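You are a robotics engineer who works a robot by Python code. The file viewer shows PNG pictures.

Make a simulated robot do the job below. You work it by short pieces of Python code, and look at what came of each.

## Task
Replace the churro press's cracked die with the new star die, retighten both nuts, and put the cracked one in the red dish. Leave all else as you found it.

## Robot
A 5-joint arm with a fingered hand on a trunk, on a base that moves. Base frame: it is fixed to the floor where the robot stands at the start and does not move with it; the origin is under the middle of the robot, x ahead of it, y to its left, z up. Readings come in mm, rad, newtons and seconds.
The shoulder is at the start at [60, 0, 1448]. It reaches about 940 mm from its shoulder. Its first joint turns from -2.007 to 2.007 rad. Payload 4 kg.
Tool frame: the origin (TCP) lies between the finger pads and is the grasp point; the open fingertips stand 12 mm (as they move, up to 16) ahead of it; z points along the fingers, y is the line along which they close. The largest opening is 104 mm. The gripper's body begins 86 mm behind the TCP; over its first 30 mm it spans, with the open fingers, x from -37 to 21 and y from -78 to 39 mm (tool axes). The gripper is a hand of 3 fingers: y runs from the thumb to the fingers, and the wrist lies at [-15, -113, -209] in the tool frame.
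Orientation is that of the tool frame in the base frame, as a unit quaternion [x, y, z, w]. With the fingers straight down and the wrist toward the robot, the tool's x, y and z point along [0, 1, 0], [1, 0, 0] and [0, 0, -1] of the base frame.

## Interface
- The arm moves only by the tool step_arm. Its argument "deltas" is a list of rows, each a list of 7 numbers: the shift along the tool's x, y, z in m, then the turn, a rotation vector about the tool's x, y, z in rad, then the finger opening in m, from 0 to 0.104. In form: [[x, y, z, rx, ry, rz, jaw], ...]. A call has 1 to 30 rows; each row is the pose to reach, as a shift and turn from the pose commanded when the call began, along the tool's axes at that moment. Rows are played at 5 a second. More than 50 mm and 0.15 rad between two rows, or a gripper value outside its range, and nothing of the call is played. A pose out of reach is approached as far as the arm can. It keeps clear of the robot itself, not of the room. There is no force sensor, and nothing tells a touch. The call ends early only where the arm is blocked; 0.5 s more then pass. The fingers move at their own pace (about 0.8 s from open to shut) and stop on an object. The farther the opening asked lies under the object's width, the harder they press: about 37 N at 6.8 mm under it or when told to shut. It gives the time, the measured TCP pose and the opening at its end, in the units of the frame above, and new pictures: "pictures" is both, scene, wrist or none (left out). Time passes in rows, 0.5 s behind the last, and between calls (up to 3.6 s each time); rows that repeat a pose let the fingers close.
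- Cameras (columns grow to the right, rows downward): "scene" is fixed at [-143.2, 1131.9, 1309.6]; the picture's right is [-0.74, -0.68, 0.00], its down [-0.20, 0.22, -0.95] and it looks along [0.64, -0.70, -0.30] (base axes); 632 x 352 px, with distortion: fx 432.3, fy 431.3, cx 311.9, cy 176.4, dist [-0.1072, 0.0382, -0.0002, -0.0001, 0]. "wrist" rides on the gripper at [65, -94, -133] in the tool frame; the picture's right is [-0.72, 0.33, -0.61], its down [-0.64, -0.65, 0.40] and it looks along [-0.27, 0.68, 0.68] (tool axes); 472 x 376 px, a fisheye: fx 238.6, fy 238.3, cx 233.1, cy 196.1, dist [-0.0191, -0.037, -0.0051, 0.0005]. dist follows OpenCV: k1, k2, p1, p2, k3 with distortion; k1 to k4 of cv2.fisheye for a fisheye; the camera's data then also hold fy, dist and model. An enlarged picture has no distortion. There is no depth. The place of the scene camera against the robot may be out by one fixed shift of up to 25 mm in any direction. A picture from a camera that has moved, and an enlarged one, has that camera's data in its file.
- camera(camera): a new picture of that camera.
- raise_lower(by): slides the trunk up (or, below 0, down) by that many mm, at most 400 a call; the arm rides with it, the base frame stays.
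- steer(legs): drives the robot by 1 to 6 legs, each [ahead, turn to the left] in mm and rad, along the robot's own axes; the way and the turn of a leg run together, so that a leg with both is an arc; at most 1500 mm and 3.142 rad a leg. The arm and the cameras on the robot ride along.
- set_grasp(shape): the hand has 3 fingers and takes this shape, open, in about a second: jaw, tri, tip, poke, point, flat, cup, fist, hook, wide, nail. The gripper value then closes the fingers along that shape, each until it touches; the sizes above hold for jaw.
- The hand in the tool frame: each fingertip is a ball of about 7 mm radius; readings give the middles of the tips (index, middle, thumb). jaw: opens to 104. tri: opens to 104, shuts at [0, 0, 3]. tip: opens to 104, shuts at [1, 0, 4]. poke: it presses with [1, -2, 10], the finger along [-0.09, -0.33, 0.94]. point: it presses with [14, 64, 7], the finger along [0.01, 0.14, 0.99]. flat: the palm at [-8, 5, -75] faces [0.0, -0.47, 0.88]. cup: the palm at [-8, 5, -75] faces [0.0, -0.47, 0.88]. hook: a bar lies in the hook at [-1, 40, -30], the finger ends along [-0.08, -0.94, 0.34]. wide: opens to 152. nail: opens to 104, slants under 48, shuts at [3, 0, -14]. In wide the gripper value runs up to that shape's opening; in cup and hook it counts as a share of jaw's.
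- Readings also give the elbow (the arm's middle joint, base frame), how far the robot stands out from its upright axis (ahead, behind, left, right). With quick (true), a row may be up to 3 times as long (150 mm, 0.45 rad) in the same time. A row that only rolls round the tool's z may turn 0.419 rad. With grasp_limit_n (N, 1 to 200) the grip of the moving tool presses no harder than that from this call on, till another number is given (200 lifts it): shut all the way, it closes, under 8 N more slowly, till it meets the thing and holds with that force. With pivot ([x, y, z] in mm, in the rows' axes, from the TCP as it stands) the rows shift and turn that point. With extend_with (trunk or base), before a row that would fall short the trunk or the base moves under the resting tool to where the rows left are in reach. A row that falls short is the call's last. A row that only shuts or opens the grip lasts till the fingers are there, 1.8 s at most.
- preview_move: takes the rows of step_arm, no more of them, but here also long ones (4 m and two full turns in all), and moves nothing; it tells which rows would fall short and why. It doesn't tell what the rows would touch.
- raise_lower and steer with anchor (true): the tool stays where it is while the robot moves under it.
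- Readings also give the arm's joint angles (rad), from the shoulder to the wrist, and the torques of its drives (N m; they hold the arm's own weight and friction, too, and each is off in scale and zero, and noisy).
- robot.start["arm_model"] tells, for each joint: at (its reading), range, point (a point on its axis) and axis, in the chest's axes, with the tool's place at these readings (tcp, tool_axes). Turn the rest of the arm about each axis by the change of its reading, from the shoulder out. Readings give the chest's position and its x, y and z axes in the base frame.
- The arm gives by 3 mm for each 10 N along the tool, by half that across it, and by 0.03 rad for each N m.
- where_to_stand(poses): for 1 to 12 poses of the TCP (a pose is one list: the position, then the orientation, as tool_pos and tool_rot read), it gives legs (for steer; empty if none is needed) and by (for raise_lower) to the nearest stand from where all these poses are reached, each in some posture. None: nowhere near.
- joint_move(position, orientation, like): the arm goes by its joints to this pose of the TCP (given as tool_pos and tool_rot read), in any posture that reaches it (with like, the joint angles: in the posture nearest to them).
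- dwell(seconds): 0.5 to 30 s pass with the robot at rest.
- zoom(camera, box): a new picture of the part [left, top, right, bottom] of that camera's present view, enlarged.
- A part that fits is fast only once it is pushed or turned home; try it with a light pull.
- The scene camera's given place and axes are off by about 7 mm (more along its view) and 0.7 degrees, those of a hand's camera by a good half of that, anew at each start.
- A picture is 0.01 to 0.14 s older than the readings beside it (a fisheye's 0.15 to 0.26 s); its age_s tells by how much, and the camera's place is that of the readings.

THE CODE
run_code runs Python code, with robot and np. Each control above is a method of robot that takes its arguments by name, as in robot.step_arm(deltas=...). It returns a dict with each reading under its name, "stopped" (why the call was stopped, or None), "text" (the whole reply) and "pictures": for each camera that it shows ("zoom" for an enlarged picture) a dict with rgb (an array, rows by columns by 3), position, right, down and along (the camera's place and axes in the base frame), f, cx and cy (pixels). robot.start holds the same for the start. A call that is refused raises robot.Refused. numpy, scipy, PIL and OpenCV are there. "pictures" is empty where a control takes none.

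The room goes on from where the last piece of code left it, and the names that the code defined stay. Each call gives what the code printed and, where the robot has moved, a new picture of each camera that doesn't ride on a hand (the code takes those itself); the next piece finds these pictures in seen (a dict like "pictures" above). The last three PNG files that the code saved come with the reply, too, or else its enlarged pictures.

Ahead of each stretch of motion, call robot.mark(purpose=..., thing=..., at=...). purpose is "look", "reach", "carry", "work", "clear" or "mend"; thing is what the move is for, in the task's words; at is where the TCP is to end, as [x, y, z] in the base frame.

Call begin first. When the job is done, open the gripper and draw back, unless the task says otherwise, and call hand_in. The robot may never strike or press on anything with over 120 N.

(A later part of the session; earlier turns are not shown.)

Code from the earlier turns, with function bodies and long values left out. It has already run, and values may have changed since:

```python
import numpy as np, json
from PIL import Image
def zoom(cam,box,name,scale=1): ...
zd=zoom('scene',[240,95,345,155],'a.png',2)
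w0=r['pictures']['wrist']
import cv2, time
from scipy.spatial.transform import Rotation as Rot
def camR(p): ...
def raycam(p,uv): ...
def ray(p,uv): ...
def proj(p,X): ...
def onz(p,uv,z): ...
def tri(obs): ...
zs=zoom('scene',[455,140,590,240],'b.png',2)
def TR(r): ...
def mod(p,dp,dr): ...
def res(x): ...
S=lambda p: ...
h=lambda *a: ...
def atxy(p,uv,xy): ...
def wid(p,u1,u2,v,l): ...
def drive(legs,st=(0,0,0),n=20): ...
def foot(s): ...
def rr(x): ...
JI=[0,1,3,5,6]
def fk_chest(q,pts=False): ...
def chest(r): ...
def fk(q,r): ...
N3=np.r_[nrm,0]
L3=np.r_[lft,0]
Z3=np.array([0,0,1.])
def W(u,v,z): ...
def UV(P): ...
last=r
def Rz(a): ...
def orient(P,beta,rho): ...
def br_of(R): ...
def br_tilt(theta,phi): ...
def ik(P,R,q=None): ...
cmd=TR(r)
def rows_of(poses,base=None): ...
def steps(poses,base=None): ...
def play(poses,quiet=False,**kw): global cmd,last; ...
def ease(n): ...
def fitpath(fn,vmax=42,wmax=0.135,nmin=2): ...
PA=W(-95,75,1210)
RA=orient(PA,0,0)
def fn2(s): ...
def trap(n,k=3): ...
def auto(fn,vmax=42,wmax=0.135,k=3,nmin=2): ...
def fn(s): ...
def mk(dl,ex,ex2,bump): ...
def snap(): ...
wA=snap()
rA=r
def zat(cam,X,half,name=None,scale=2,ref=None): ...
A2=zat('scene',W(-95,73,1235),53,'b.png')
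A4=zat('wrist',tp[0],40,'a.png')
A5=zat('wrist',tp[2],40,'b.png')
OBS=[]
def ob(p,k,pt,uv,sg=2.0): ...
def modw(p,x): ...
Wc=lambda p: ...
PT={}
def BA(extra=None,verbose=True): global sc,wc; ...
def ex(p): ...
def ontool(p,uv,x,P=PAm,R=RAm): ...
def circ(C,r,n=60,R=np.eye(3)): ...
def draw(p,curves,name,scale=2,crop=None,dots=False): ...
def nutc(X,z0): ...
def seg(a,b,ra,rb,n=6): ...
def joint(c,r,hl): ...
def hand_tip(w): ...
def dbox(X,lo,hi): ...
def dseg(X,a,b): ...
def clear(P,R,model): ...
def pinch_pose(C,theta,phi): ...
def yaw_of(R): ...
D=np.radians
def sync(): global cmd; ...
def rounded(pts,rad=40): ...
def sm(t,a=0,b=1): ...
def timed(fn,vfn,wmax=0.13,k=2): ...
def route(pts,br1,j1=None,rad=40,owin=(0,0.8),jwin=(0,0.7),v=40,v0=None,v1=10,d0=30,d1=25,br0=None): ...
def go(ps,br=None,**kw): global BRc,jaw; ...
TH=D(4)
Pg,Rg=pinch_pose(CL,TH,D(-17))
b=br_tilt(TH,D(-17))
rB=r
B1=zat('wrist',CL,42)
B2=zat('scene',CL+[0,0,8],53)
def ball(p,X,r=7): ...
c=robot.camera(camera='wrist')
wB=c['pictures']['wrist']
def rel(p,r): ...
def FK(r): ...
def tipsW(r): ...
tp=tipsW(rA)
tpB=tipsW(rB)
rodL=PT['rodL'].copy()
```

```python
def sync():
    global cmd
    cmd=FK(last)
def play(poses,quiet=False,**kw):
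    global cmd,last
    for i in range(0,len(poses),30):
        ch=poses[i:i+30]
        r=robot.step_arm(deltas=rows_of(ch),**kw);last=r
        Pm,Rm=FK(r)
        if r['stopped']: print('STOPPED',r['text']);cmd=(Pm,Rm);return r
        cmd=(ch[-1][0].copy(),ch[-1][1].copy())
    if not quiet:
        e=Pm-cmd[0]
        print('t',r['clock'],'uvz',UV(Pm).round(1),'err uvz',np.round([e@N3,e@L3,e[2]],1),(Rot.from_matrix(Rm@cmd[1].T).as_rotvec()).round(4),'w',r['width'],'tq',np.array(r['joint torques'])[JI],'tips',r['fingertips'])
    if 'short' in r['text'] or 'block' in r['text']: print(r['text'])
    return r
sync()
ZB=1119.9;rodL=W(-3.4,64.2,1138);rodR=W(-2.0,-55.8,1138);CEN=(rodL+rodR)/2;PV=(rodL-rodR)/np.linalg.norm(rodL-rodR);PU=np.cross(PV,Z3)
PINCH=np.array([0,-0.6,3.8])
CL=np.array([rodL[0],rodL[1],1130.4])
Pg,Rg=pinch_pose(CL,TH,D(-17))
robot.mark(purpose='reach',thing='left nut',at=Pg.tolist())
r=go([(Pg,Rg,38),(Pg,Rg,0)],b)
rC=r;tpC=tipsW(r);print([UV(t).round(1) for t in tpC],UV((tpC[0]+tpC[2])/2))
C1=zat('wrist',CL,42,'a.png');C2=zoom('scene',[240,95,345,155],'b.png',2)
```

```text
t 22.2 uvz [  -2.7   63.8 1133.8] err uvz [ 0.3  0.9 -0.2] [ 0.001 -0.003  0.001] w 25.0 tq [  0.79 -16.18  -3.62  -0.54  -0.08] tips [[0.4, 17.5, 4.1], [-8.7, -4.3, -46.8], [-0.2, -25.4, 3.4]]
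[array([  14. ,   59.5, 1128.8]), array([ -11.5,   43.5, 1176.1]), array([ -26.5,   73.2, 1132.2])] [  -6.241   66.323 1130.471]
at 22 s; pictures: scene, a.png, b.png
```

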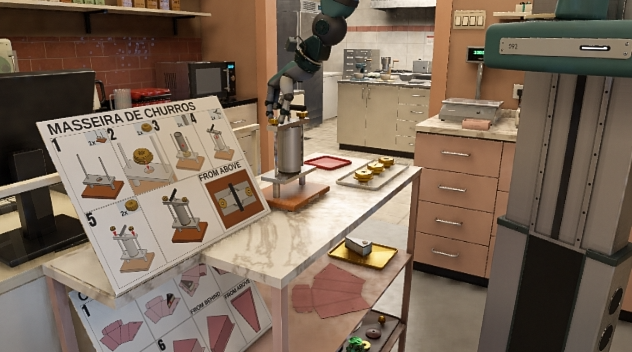

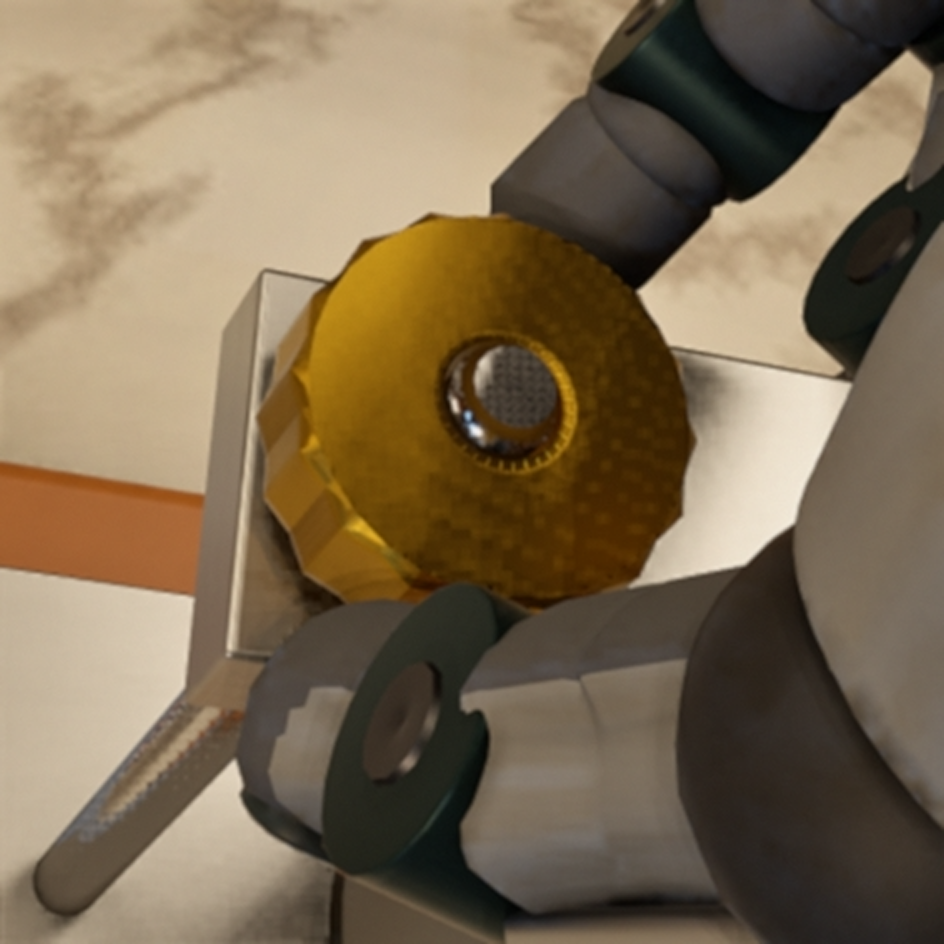

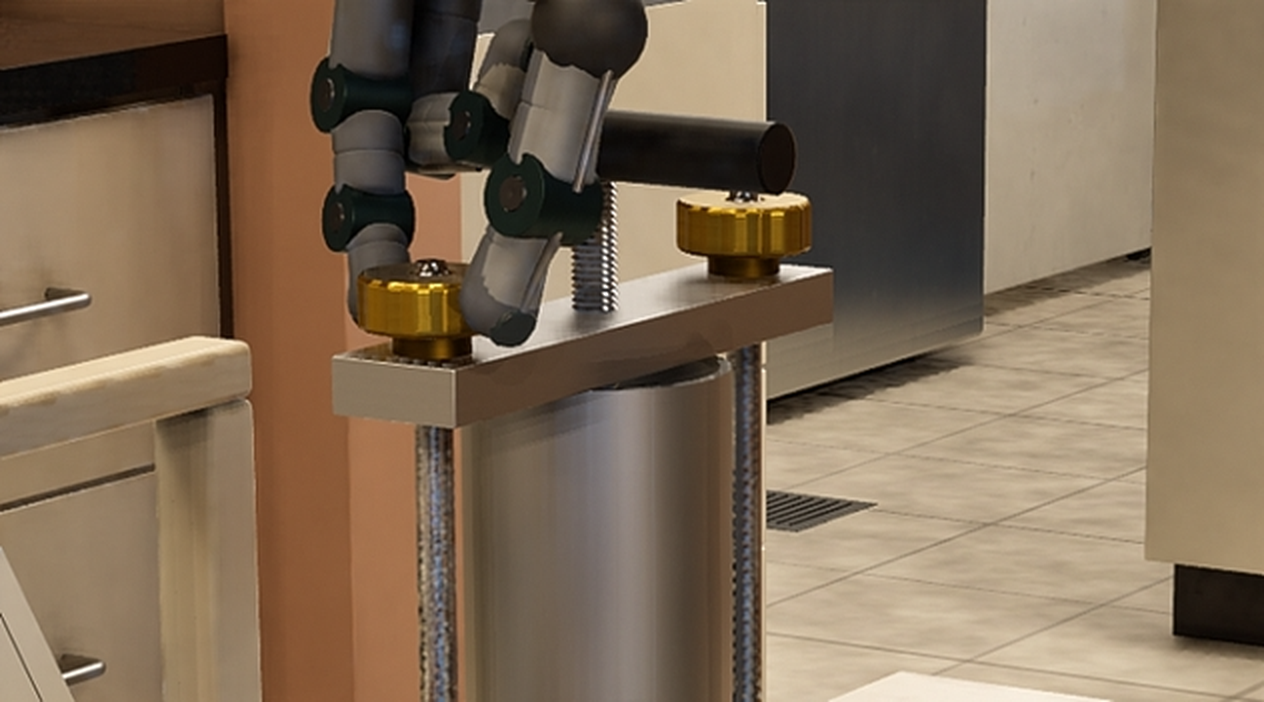

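```python
PINCH=np.array([0,-1.8,3.8]);CL=Pg+Rg@PINCH;print(UV(CL))
def stroke(C,ph0,ph1,dz,j,wmax=0.12,k=2,th=None):
    th=TH if th is None else th
    def fn(t):
        P,R=pinch_pose(np.array(C)+[0,0,dz*t],th,D(ph0+(ph1-ph0)*t));return P,R,j
    return auto(fn,40,wmax,k)
ps=stroke(CL,-17,42,0.4,0,0.11);print(len(ps))
robot.mark(purpose='work',thing='left nut',at=ps[-1][0].tolist())
r=go(ps,br_tilt(TH,D(42)))
rD=r;tpD=tipsW(r);print([UV(t).round(1) for t in tpD],UV((tpD[0]+tpD[2])/2))
D1=zat('wrist',CL,42,'a.png');D2=zoom('scene',[240,95,345,155],'b.png',2)
```

```text
[  -4.527   64.605 1130.484]
17
t 26.2 uvz [  -3.4   69.5 1132.5] err uvz [ 2.   1.8 -1.1] [ 0.005  0.002 -0.001] w 18.9 tq [ -0.48 -16.15  -2.06  -0.55  -0.09] tips [[1.1, 15.7, 3.3], [-8.4, -1.9, -58.7], [-1.9, -20.2, 2.8]]
[array([   7. ,   81. , 1128.3]), array([ -28.8,   90.4, 1181.9]), array([ -12.9,   51.4, 1133. ])] [  -2.936   66.202 1130.62 ]
at 26 s; pictures: scene, a.png, b.png
```

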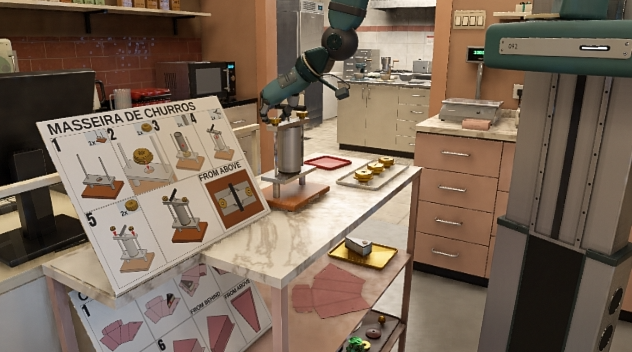

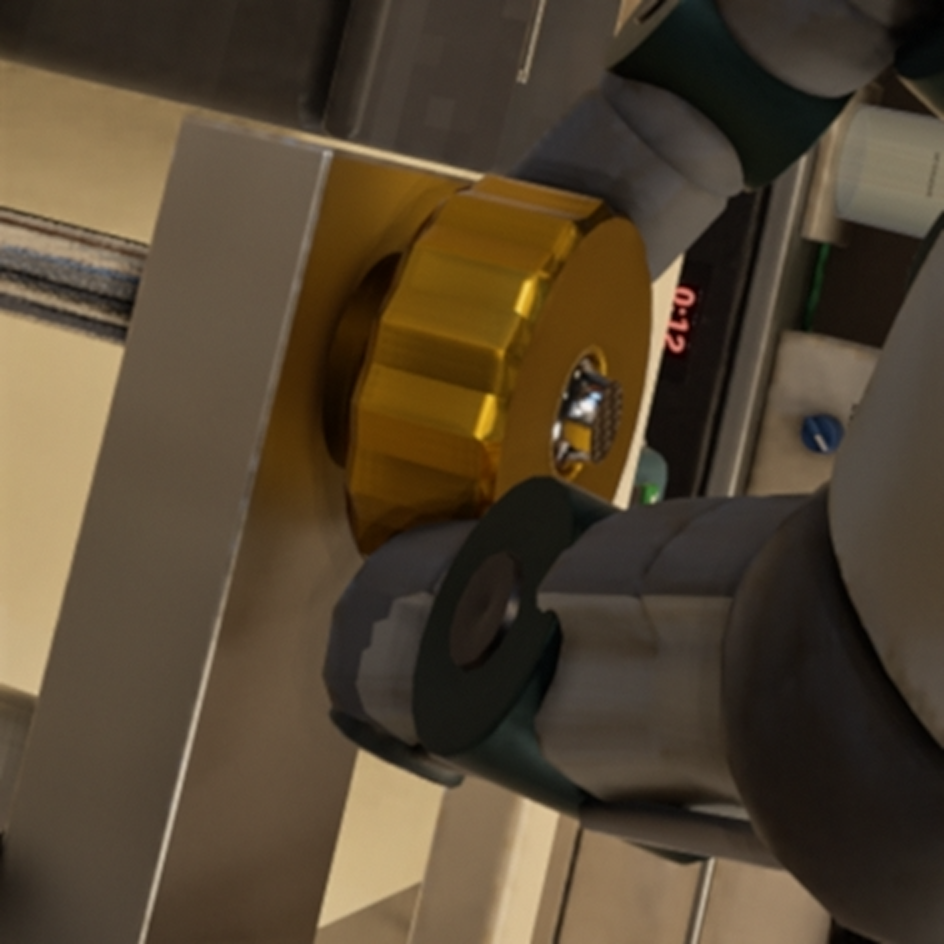

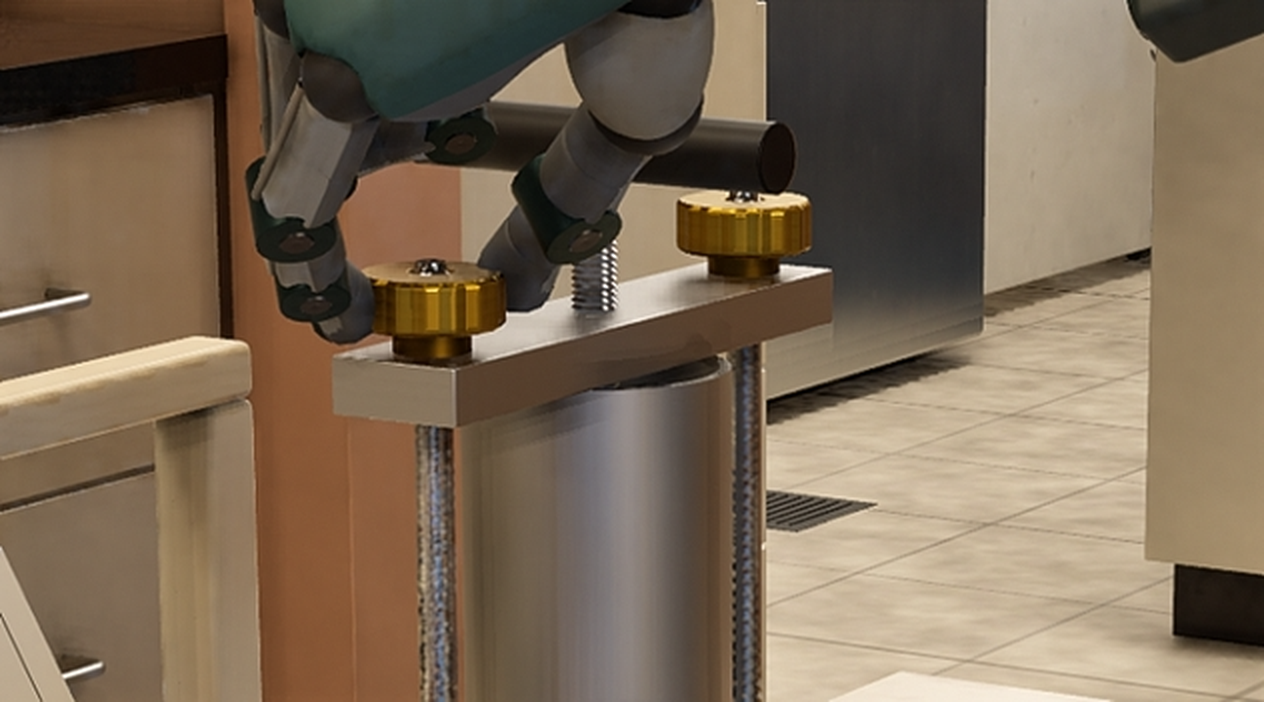

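```python
def crop(p,box,s=8): 
    return cv2.resize(p['rgb'][box[1]:box[3],box[0]:box[2]],None,fx=s,fy=s,interpolation=cv2.INTER_CUBIC)
bx=(165,120,265,195)
Image.fromarray(np.vstack([np.hstack([crop(zd,bx,6),crop(C2,bx,6)]),np.hstack([crop(D2,bx,6),np.zeros_like(crop(D2,bx,6))])])).save('a.png')
for nm,uv in [('barLF',(331,152)),('barLFb',(184,118)),('rodL',(607,418))]: ob(D1,'W',nm,uv,3)
for nm,uv in [('barLF',(229,653)),('barLB',(264,271)),('barLFb',(186,706)),('rodL',(516,386))]: ob(C1,'W',nm,uv,3)
OBS[:]=[o for o in OBS if isinstance(o[2],str) or o[1]=='S']
BA(ex)
rl=PT['rodL']
draw(Wc(D1),nutc(rl,PT['barLF'][2])[:3]+[np.vstack([ball(D1,tpD[0]),ball(D1,tpD[2])])],'b.png')
draw(S(D2),nutc(rl,PT['barLF'][2])[:2]+[ball(D2,tpD[0]),ball(D2,tpD[2])],'c.png',6,(700,450,1900,1150))
```

```text
sc [ -0.171   2.126 -13.326  -0.009  -0.006   0.011] wc [-1.207  0.032 -3.234  0.003 -0.005  0.002] rms 0.7125215227239444
barLB [  10.2   79.8 1119.8] [0.7 0.6 0.5]
barLF [ -19.1   79.3 1119.9] [0.7 0.5 0.5]
barLFb [ -19.3   79.5 1108.3] [0.7 0.5 0.5]
board [-28.  122.5 926.5] [1.1 1.  1.1]
boardL [-37.2 542.5 928.6] [3.4 1.4 1.9]
footL [ -3.5  66.1 992.4] [0.8 0.7 0.6]
plLB [ 29.7  82.2 992.5] [1.  0.9 0.6]
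plLF [-39.2  80.4 992.6] [0.8 0.7 0.6]
plLFb [-39.   80.6 983.2] [1.  0.8 0.7]
plRF [-36.8 -68.  992.5] [1.  1.  0.6]
plRFb [-36.6 -68.1 982.8] [1.1 1.1 0.9]
rodL [  -4.2   65.8 1138.3] [0.7 0.5 0.5]
slot [-107.4 -298.8  952.8] [1.6 1.9 1. ]
star [-109.1 -209.5  952.8] [1.3 1.5 1. ]
tabLF [-218.4  353.6  921.8] [2.  1.7 1.3]
tabRB [ 192.4 -451.   921.8] [3.6 3.7 1.4]
[('W', 'barLFb', array([-3.5,  1.7])), ('W', 'star', array([ 1.7, -5.2])), ('W', 'slot', array([ 8.5, -2.3])), ('S', 'tip', array([-1.4,  5.5])), ('S', 'tip', array([-3.2, -5.3])), ('S', 'tip', array([-3.2,  3.9])), ('S', 'tip', array([-2.4, -4.6]))]
at 26 s; pictures: a.png, b.png, c.png
```

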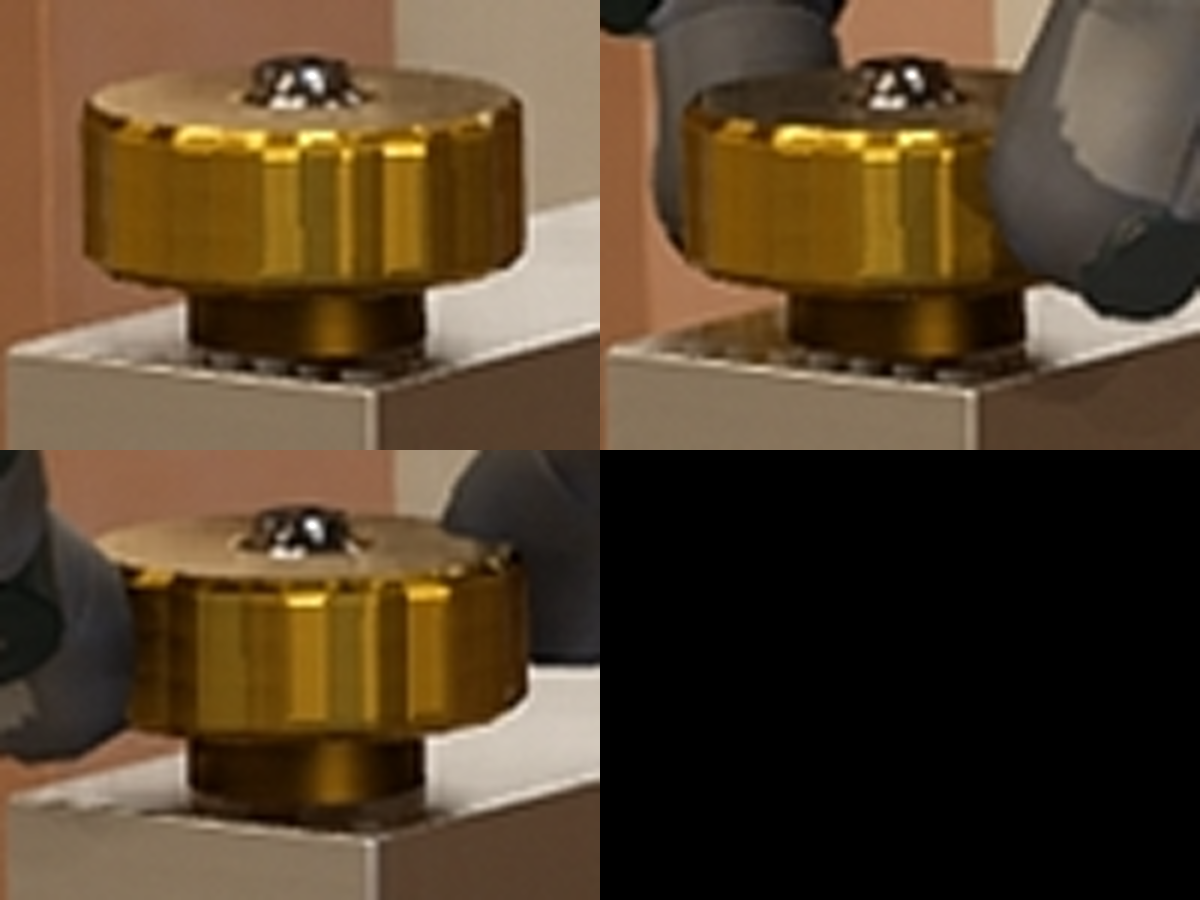

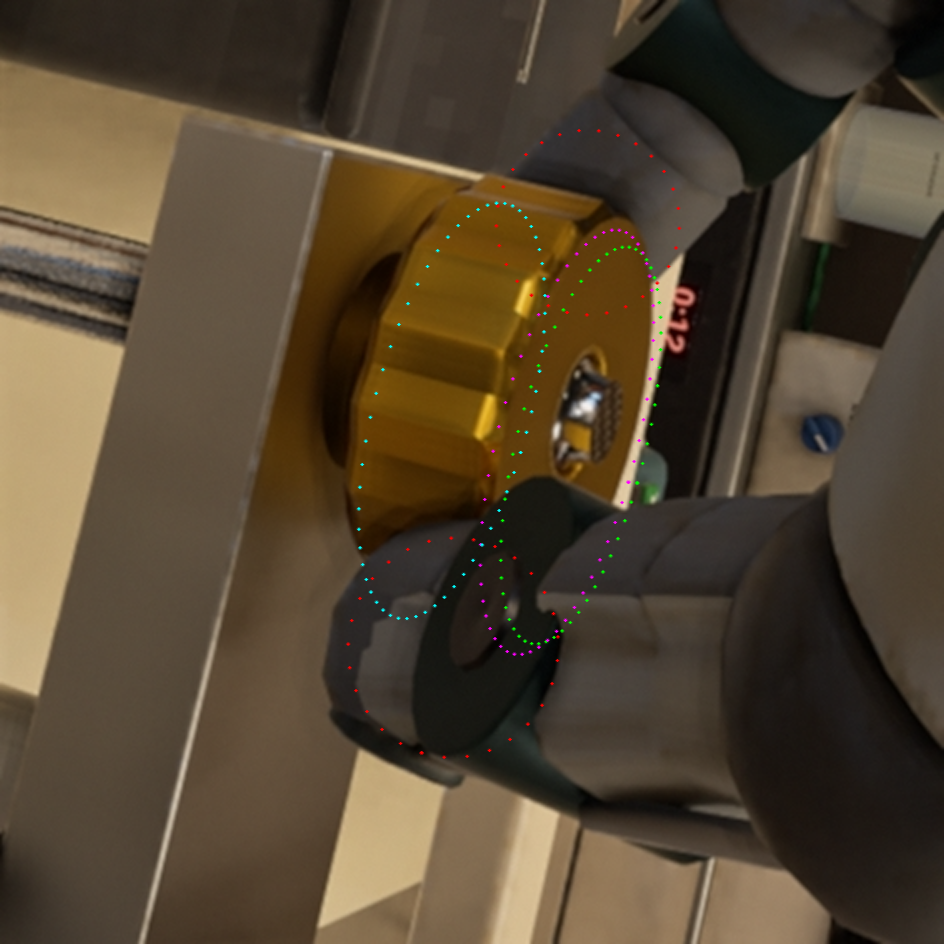

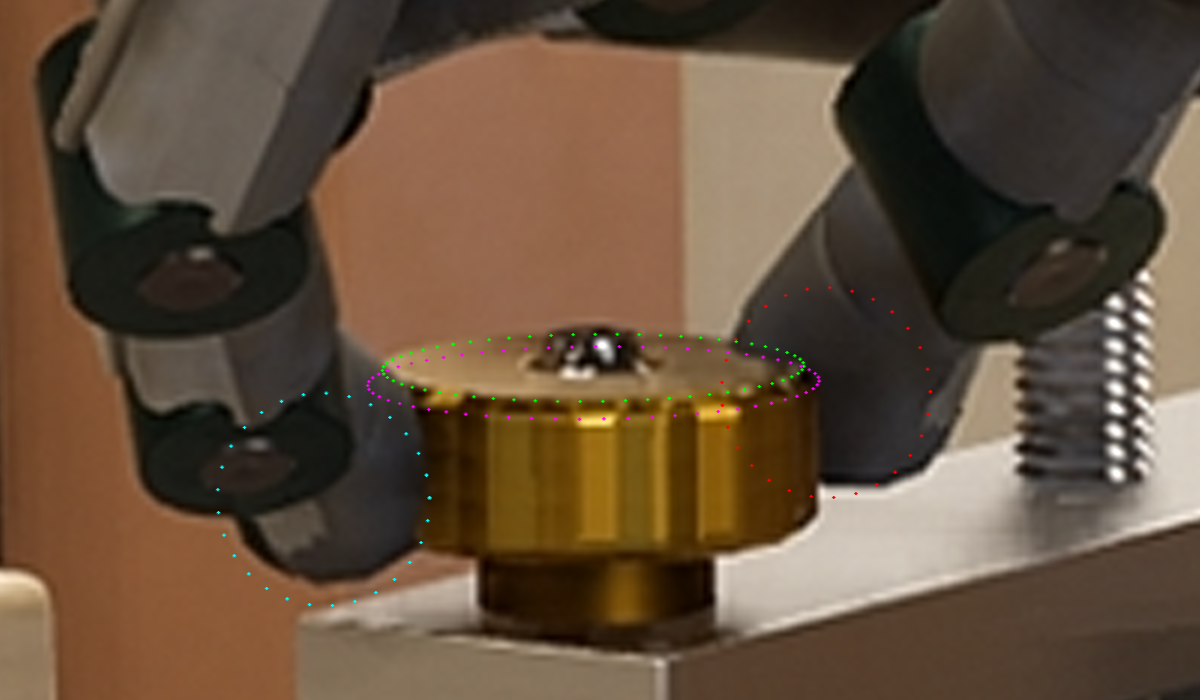

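```python
rodL=W(-4.2,66.0,1138.2);rodR=W(-2.3,-54.0,1138.2);CEN=(rodL+rodR)/2;PV=(rodL-rodR)/np.linalg.norm(rodL-rodR);PU=np.cross(PV,Z3)
# nut height gauge from the scene camera
SBOX=[240,95,345,155]
def gauge_img(): return robot.zoom(camera='scene',box=SBOX)['pictures']['zoom']
def pt_pose(C,b,off):
    P=np.array(C,float)
    for i in range(4):
        R=orient(P,*b[:2]);P=np.array(C)-R@off
    return P,orient(P,*b[:2])
ITIP=np.array([0.,28.6,4.3])
bS=br_tilt(D(-15),D(5))
ztop=ZB+15.7+0.25
ORB=10.3
def orb(rod,ang,z): return np.r_[(rod+ORB*(np.cos(ang)*PU+np.sin(ang)*PV))[:2],z]
Ps,Rs=pt_pose(orb(rodL,0,ztop+4.8),bS,ITIP)
P_,R_=cmd
pre=[(P_,R_,44)]
jaw=44
ps=route([P_+[0,0,27],Ps+[0,0,20],Ps],bS,44,rad=14,owin=(0.12,0.85),v=20,v1=5,d1=8)
for P,R,j in ps: 
    t=P+np.array([[0,28.6,4.3],[0,-30,3.2]])@R.T
    print(UV(P).round(),clear(P,R,hand_tip(j)),[(round(np.linalg.norm((x-rodL)[:2])),round(x[2]-ztop)) for x in t])
print(robot.preview_move(deltas=rows_of(pre+ps))['text'])
```

```text
[  -5.   68. 1143.] [12.4 21.6 28.8 66.8] [(29, 2), (29, 6)]
[  -5.   68. 1150.] [20.4 23.5 31.3 69.9] [(29, 11), (30, 12)]
[  -6.   67. 1154.] [23.5 25.1 33.9 72.6] [(28, 16), (30, 14)]
[  -8.   67. 1157.] [25.9 26.4 37.  75.7] [(26, 21), (32, 15)]
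[ -11.   66. 1159.] [27.8 27.5 40.5 79.5] [(24, 23), (35, 16)]
[ -14.   65. 1159.] [29.1 28.9 44.3 83.1] [(20, 25), (38, 15)]
[ -17.   63. 1158.] [29.9 30.9 48.3 86.3] [(16, 24), (41, 12)]
[ -20.   62. 1155.] [29.9 33.  50.  88.8] [(13, 22), (44, 9)]
[ -22.   62. 1149.] [26.1 35.4 45.  89.8] [(11, 17), (46, 3)]
[ -22.   61. 1144.] [21.  33.5 42.2 88.4] [(10, 12), (47, -2)]
[ -22.   61. 1140.] [16.4 31.9 40.5 86.6] [(10, 7), (47, -7)]
[ -22.   61. 1137.] [14.1 31.3 39.5 85.6] [(10, 5), (47, -9)]
every row is in reach
fingertips at the last pose, as now bent (base frame): [[598.0, 464.0, 1138.0], [569.0, 447.0, 1194.0], [567.0, 448.0, 1129.0]]
at 26 s; pictures: scene
```

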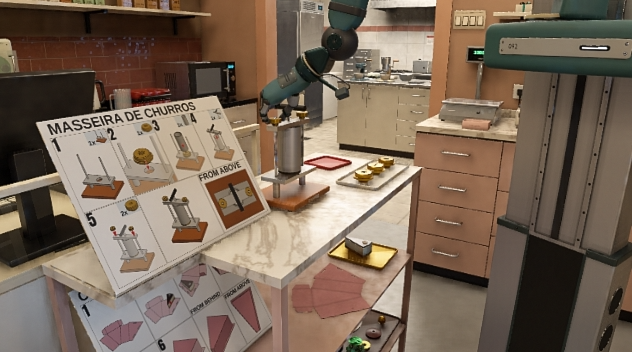

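```python
ps=route([P_+[0,0,18],Ps+[0,0,12],Ps],bS,44,rad=10,owin=(0.1,0.88),v=20,v1=5,d1=6)
for P,R,j in ps: 
    t=P+np.array([[0,28.6,4.3],[0,-30,3.2]])@R.T
    print(UV(P).round(),clear(P,R,hand_tip(j)),[(round(np.linalg.norm((x-rodL)[:2])),round(x[2]-ztop)) for x in t])
robot.mark(purpose='work',thing='left nut',at=Ps.tolist())
r=go(pre+ps,bS)
rE=r;tpE=tipsW(r);print([UV(t).round(1) for t in tpE])
E1=zat('wrist',CL,42,'a.png');E2=gauge_img()
Image.fromarray(crop(E2,(140,70,320,200),6)).save('b.png')
```

```text
[  -5.   68. 1141.] [11.  21.4 29.3 66. ] [(29, 0), (29, 4)]
[  -6.   68. 1146.] [16.2 22.5 31.7 68.4] [(29, 6), (30, 7)]
[  -7.   67. 1148.] [18.1 23.4 34.5 71. ] [(27, 11), (31, 8)]
[  -9.   66. 1150.] [19.7 24.3 37.7 73.9] [(25, 14), (33, 8)]
[ -11.   65. 1151.] [21.  25.7 41.2 76.9] [(23, 15), (36, 7)]
[ -14.   65. 1150.] [22.4 27.8 44.8 79.6] [(20, 16), (38, 6)]
[ -16.   64. 1150.] [23.9 30.8 48.6 82.5] [(17, 16), (41, 4)]
[ -19.   63. 1148.] [24.5 33.6 46.  85.6] [(13, 15), (44, 2)]
[ -22.   62. 1144.] [20.9 33.9 42.3 87.6] [(11, 12), (46, -2)]
[ -22.   61. 1140.] [16.4 31.9 40.5 86.5] [(10, 7), (47, -7)]
[ -22.   61. 1137.] [14.1 31.3 39.5 85.6] [(10, 5), (47, -9)]
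t 29.8 uvz [ -20.7   61.5 1137.5] err uvz [1.5 0.2 0.1] [-0.001 -0.002  0.   ] w 46.0 tq [  1.1  -15.25  -2.34  -0.89  -0.1 ] tips [[-0.2, 28.9, 4.5], [-9.0, -3.8, -47.1], [-0.7, -30.4, 2.2]]
[array([   8. ,   66.2, 1140.7]), array([ -35.6,   53.9, 1182.6]), array([ -48.8,   55.4, 1127.5])]
at 30 s; pictures: scene, a.png, b.png
```

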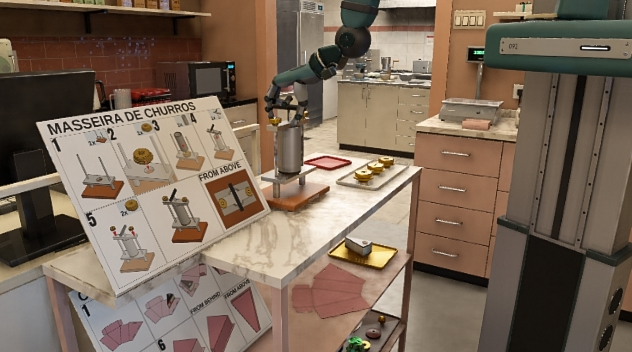

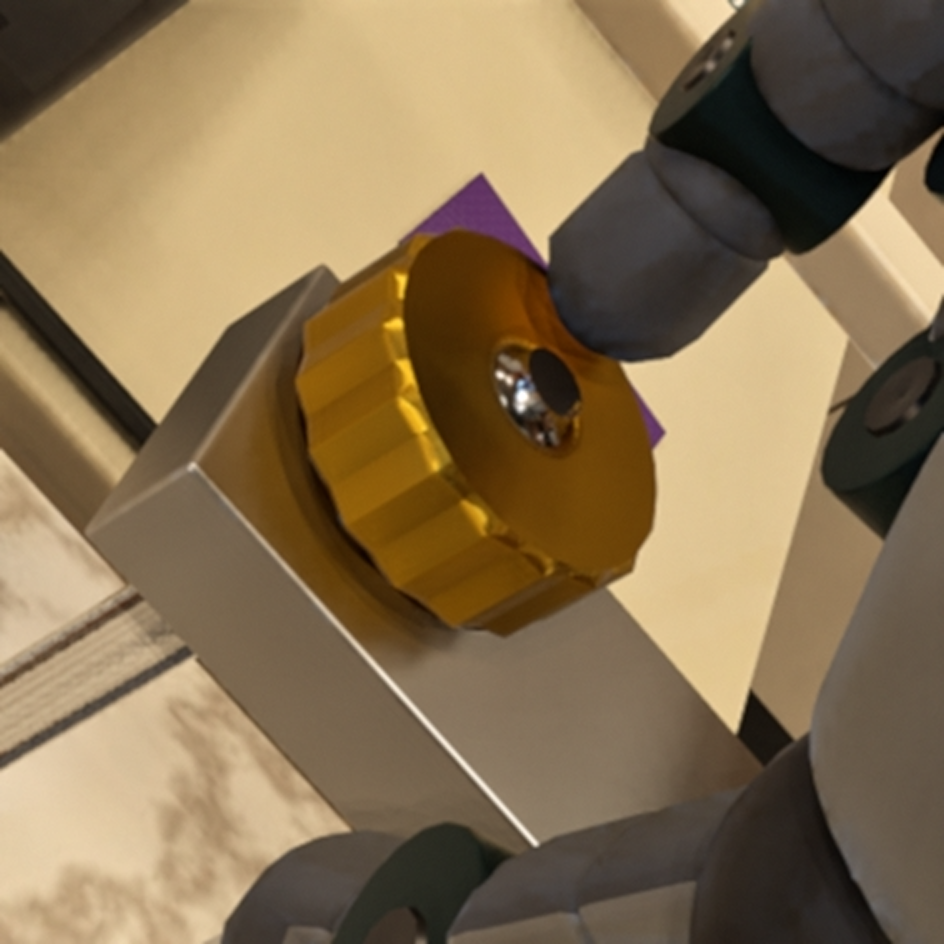

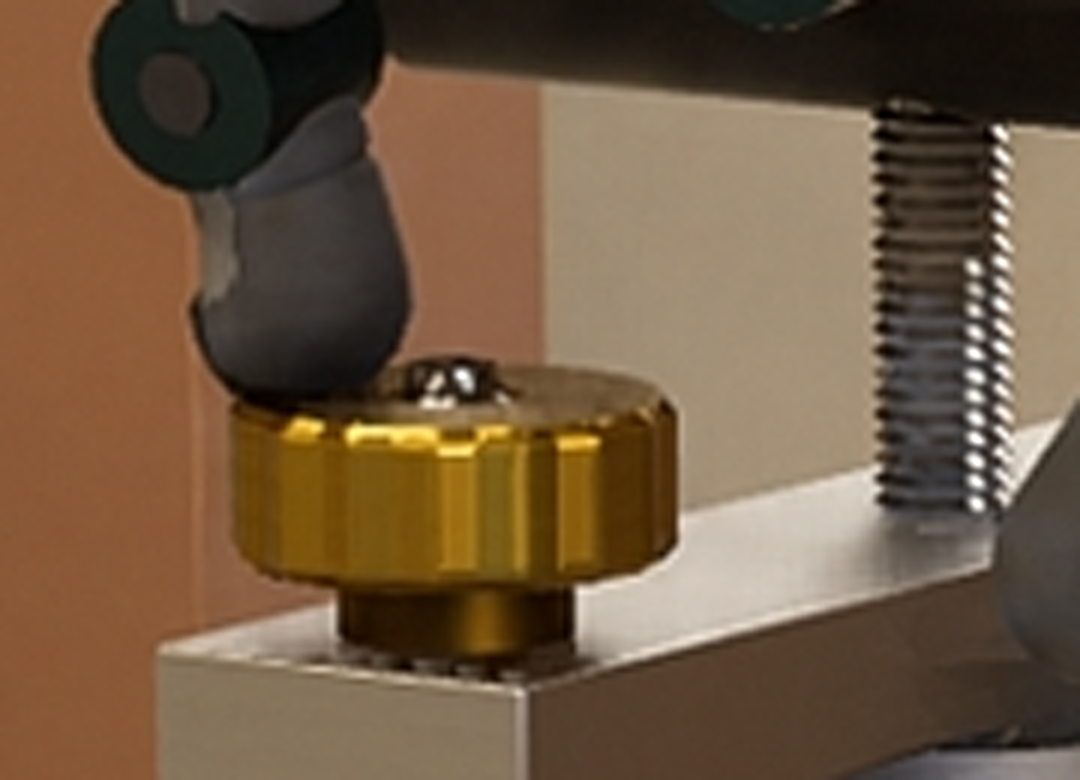

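```python
from scipy.ndimage import gaussian_filter1d
def nut_h(p,rod,show=False):
    """height of the nut over its seated place, from the lower edge of its head"""
    q=S(p);d=(q['position']-rod);d[2]=0;d/=np.linalg.norm(d);e=np.cross(Z3,d)
    zz=np.arange(ZB-1,ZB+42,0.05);prof=0
    im=p['rgb'].astype(np.float32)
    g=im[...,0]+im[...,1]-2*im[...,2]
    for a in np.linspace(-0.3,0.3,13):
        X=rod+14.6*(np.cos(a)*d+np.sin(a)*e);uv=proj(q,np.c_[np.full(len(zz),X[0]),np.full(len(zz),X[1]),zz]).astype(np.float32)
        prof=prof+cv2.remap(g,uv[:,0][None],uv[:,1][None],cv2.INTER_CUBIC)[0]/13
    gr=gaussian_filter1d(prof,6,order=1)
    # rising edge at the head's bottom, with ~10 mm of gold above it
    sc_=[gr[i]*(prof[i+20:i+170].mean()>100) for i in range(len(zz)-170)]
    i=int(np.argmax(sc_));return round(zz[i]-ZB,2)
print([nut_h(p,rodL) for p in (zd,C2,D2,E2)],[nut_h(p,rodR) for p in (zd,C2,D2,E2)])
H0L=nut_h(zd,rodL);H0R=nut_h(zd,rodR)
OFF=-1.3*N3
def spin(rod,a0,turns,z0,rise,sgn,n=12,b=None,off=None):
    b=bS if b is None else b;off=OFF if off is None else off
    N=int(round(abs(turns)*n))+1;ps=[]
    for s in trap(N,2):
        P,R=pt_pose(orb(rod,a0+sgn*2*np.pi*turns*s,z0+rise*turns*s)+off,b,ITIP);ps.append((P,R,jaw))
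    return ps
ps=spin(rodL,0,2,ztop+4.2,1.0,+1)
robot.mark(purpose='work',thing='left nut',at=ps[-1][0].tolist())
r=go(ps,bS);print([UV(t).round(1) for t in tipsW(r)])
F1=zat('wrist',CL,42,'a.png');F2=gauge_img();print('h',nut_h(F2,rodL)-H0L)
Image.fromarray(crop(F2,(140,70,320,200),6)).save('b.png')
```

```text
[np.float64(6.15), np.float64(6.15), np.float64(6.45), np.float64(6.45)] [np.float64(5.8), np.float64(5.8), np.float64(5.8), np.float64(-1.0)]
t 35.2 uvz [ -23.5   61.6 1137.8] err uvz [ 0.   0.3 -0.9] [ 0.004 -0.004 -0.002] w 45.5 tq [  0.4  -15.12  -3.08  -0.97  -0.04] tips [[-0.3, 32.0, 4.5], [-9.0, -3.8, -47.1], [-0.7, -30.4, 2.2]]
[array([   8.1,   66.6, 1142. ]), array([ -38.6,   53.8, 1182.8]), array([ -51.7,   55.7, 1127.8])]
h 0.2999999999999998
at 35 s; pictures: scene, a.png, b.png
```

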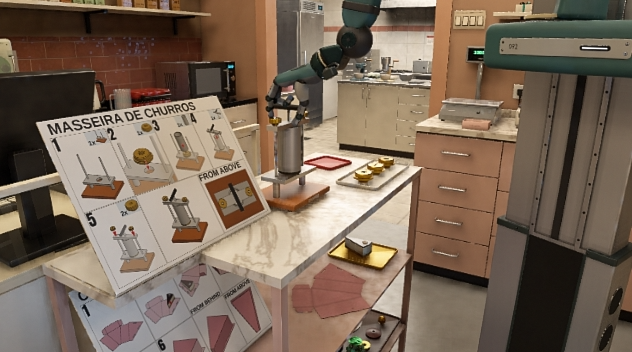

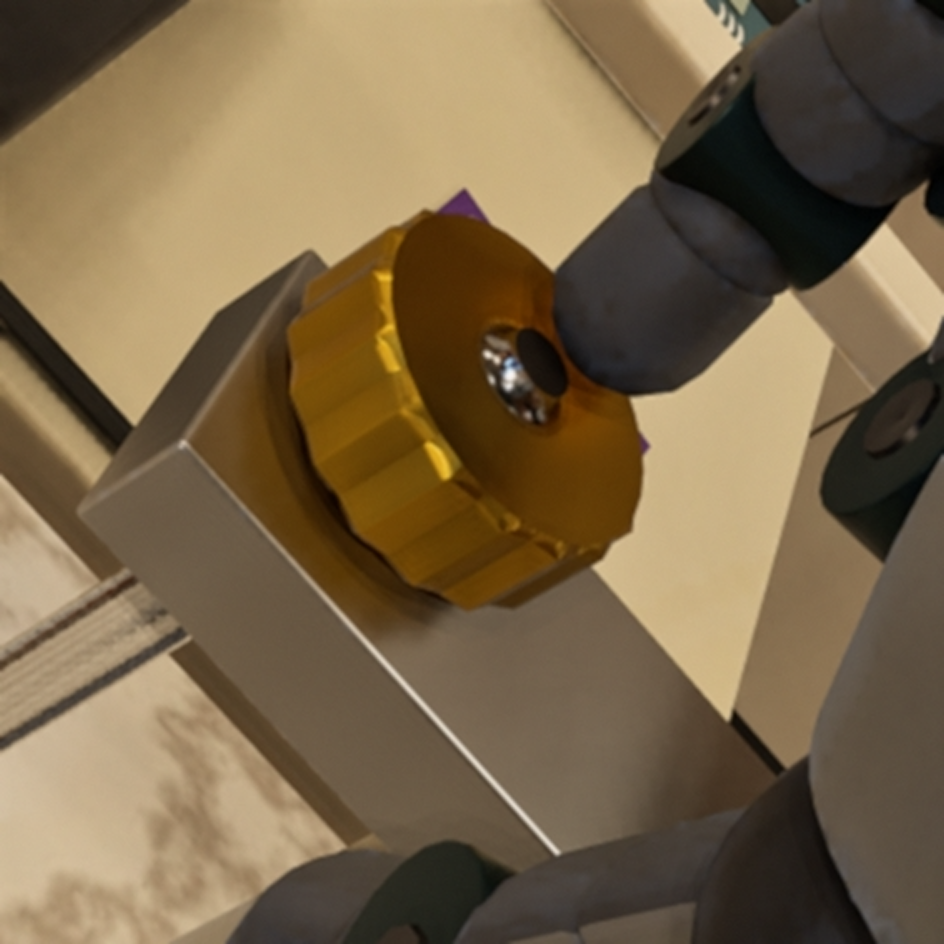

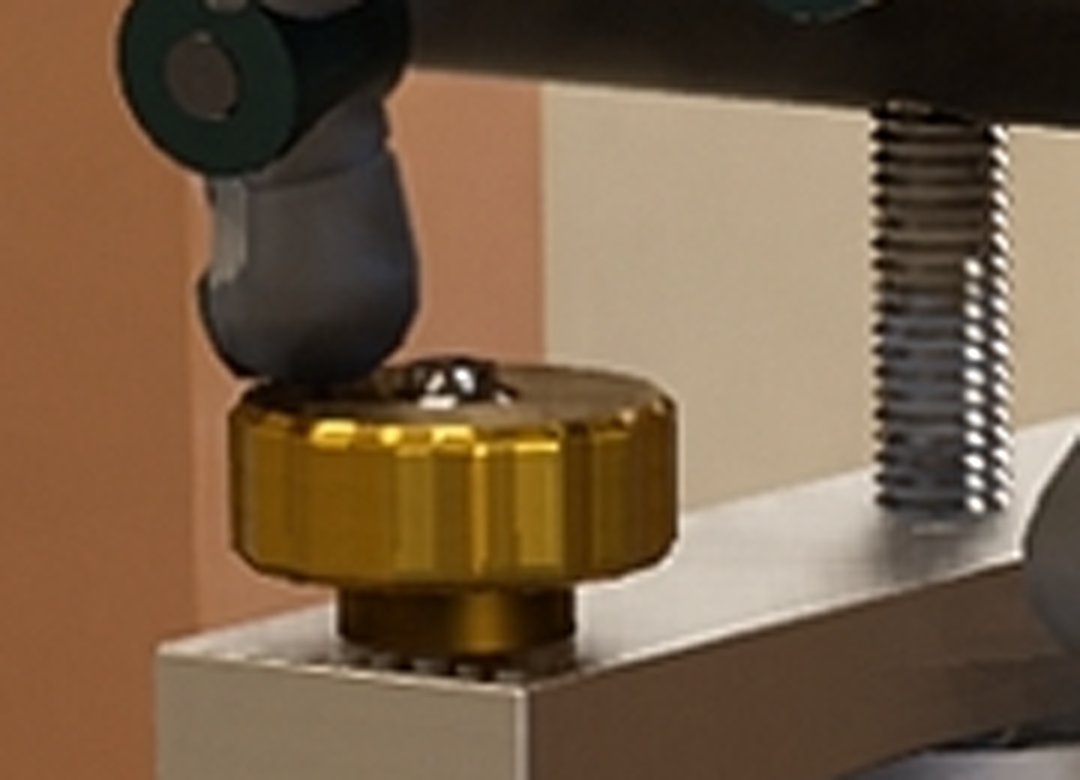

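```python
z0=ztop+2.3
P1,R1=pt_pose(orb(rodL,0,z0)+OFF,bS,ITIP)
ps=[(P1,R1,jaw)]+spin(rodL,0,1,z0,0.8,+1,n=14)
robot.mark(purpose='work',thing='left nut',at=ps[-1][0].tolist())
r=go(ps,bS)
F1=zat('wrist',CL,42,'a.png');F2=gauge_img();print('h',nut_h(F2,rodL)-H0L)
Image.fromarray(crop(F2,(140,70,320,200),6)).save('b.png')
```

```text
t 38.9 uvz [ -22.3   63.4 1134.3] err uvz [ 1.2  2.  -1.4] [-0.002  0.001  0.002] w 63.0 tq [  2.32 -15.75  -3.12  -1.05   0.04] tips [[1.1, 51.2, 3.2], [-9.0, -3.8, -47.1], [-0.7, -30.4, 2.2]]
h -0.5500000000000007
at 39 s; pictures: scene, a.png, b.png
```

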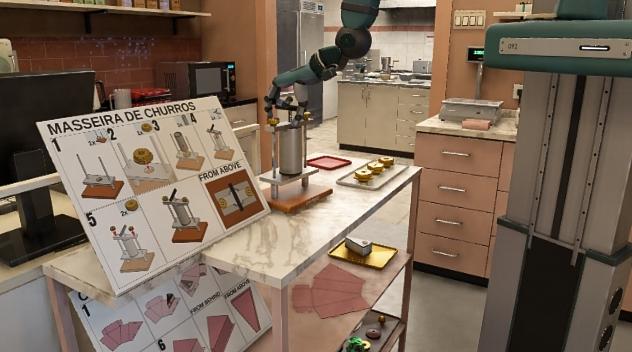

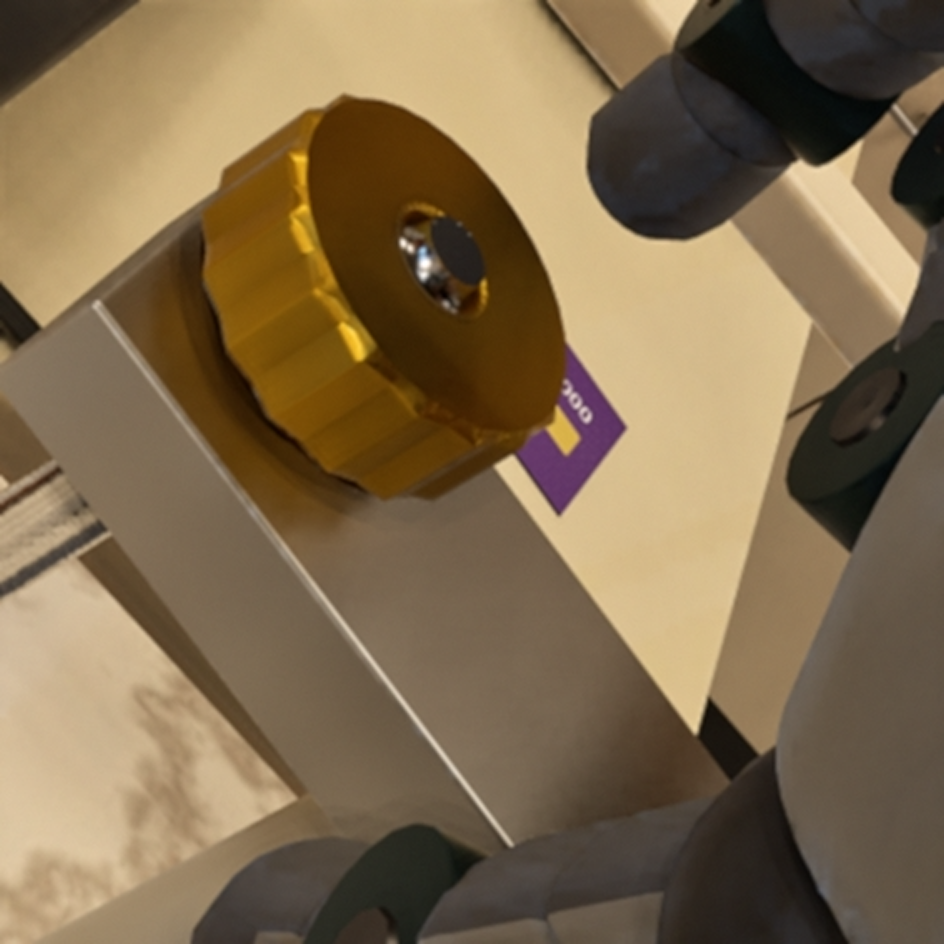

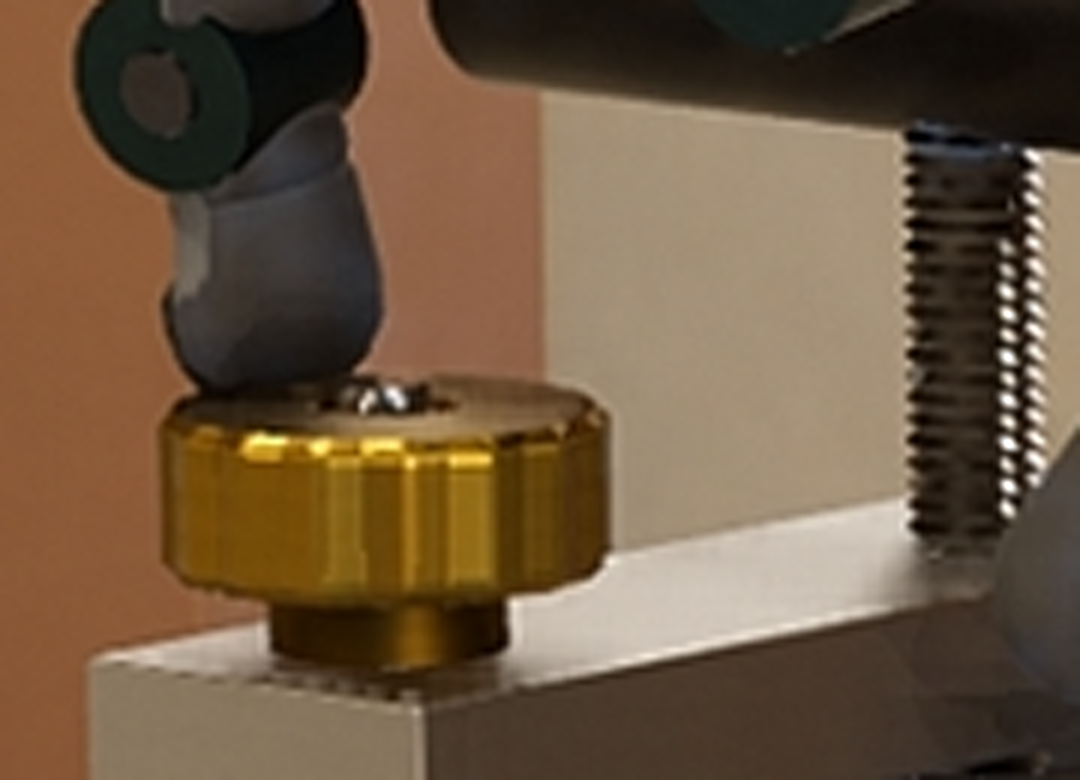

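```python
rF=r
G1=zoom('scene',[240,95,345,155],'a.png',2)
G2=zoom('scene',[240,152,345,212],'b.png',2)
G3=zat('wrist',W(-20,20,1000),80,'c.png')
print(r['text'])
```

```text
clock: 38.9
tool_pos: [583.6, 459.3, 1133.9]
tool_rot: [0.555, 0.82, 0.084, 0.11]
width: 63.0
shape: tip
fingertips: [[1.1, 51.2, 3.2], [-9.0, -3.8, -47.1], [-0.7, -30.4, 2.2]]
joint angles: [1.042, 0.831, 0.0, 2.117, 0.0, -0.717, -0.108]
joint torques: [2.32, -15.75, -1.02, -3.12, 0.01, -1.05, 0.04]
elbow: [330.0, 368.2, 1648.4]
joints allow a turn about the tool's z of: [0.0, 0.0]
trunk travel left (down, up): [-961.0, 29.0]
robot x, y, heading: [53.3, 225.8, 1.346]
stands out: [388.0, 286.0, 326.0, 518.0]
chest position: [53.5, 227.6, 1448.1]
chest axes: [[0.2244, 0.9745, -0.0015], [-0.9745, 0.2244, 0.0006], [0.0009, 0.0013, 1.0]]
at 39 s; pictures: a.png, b.png, c.png
```

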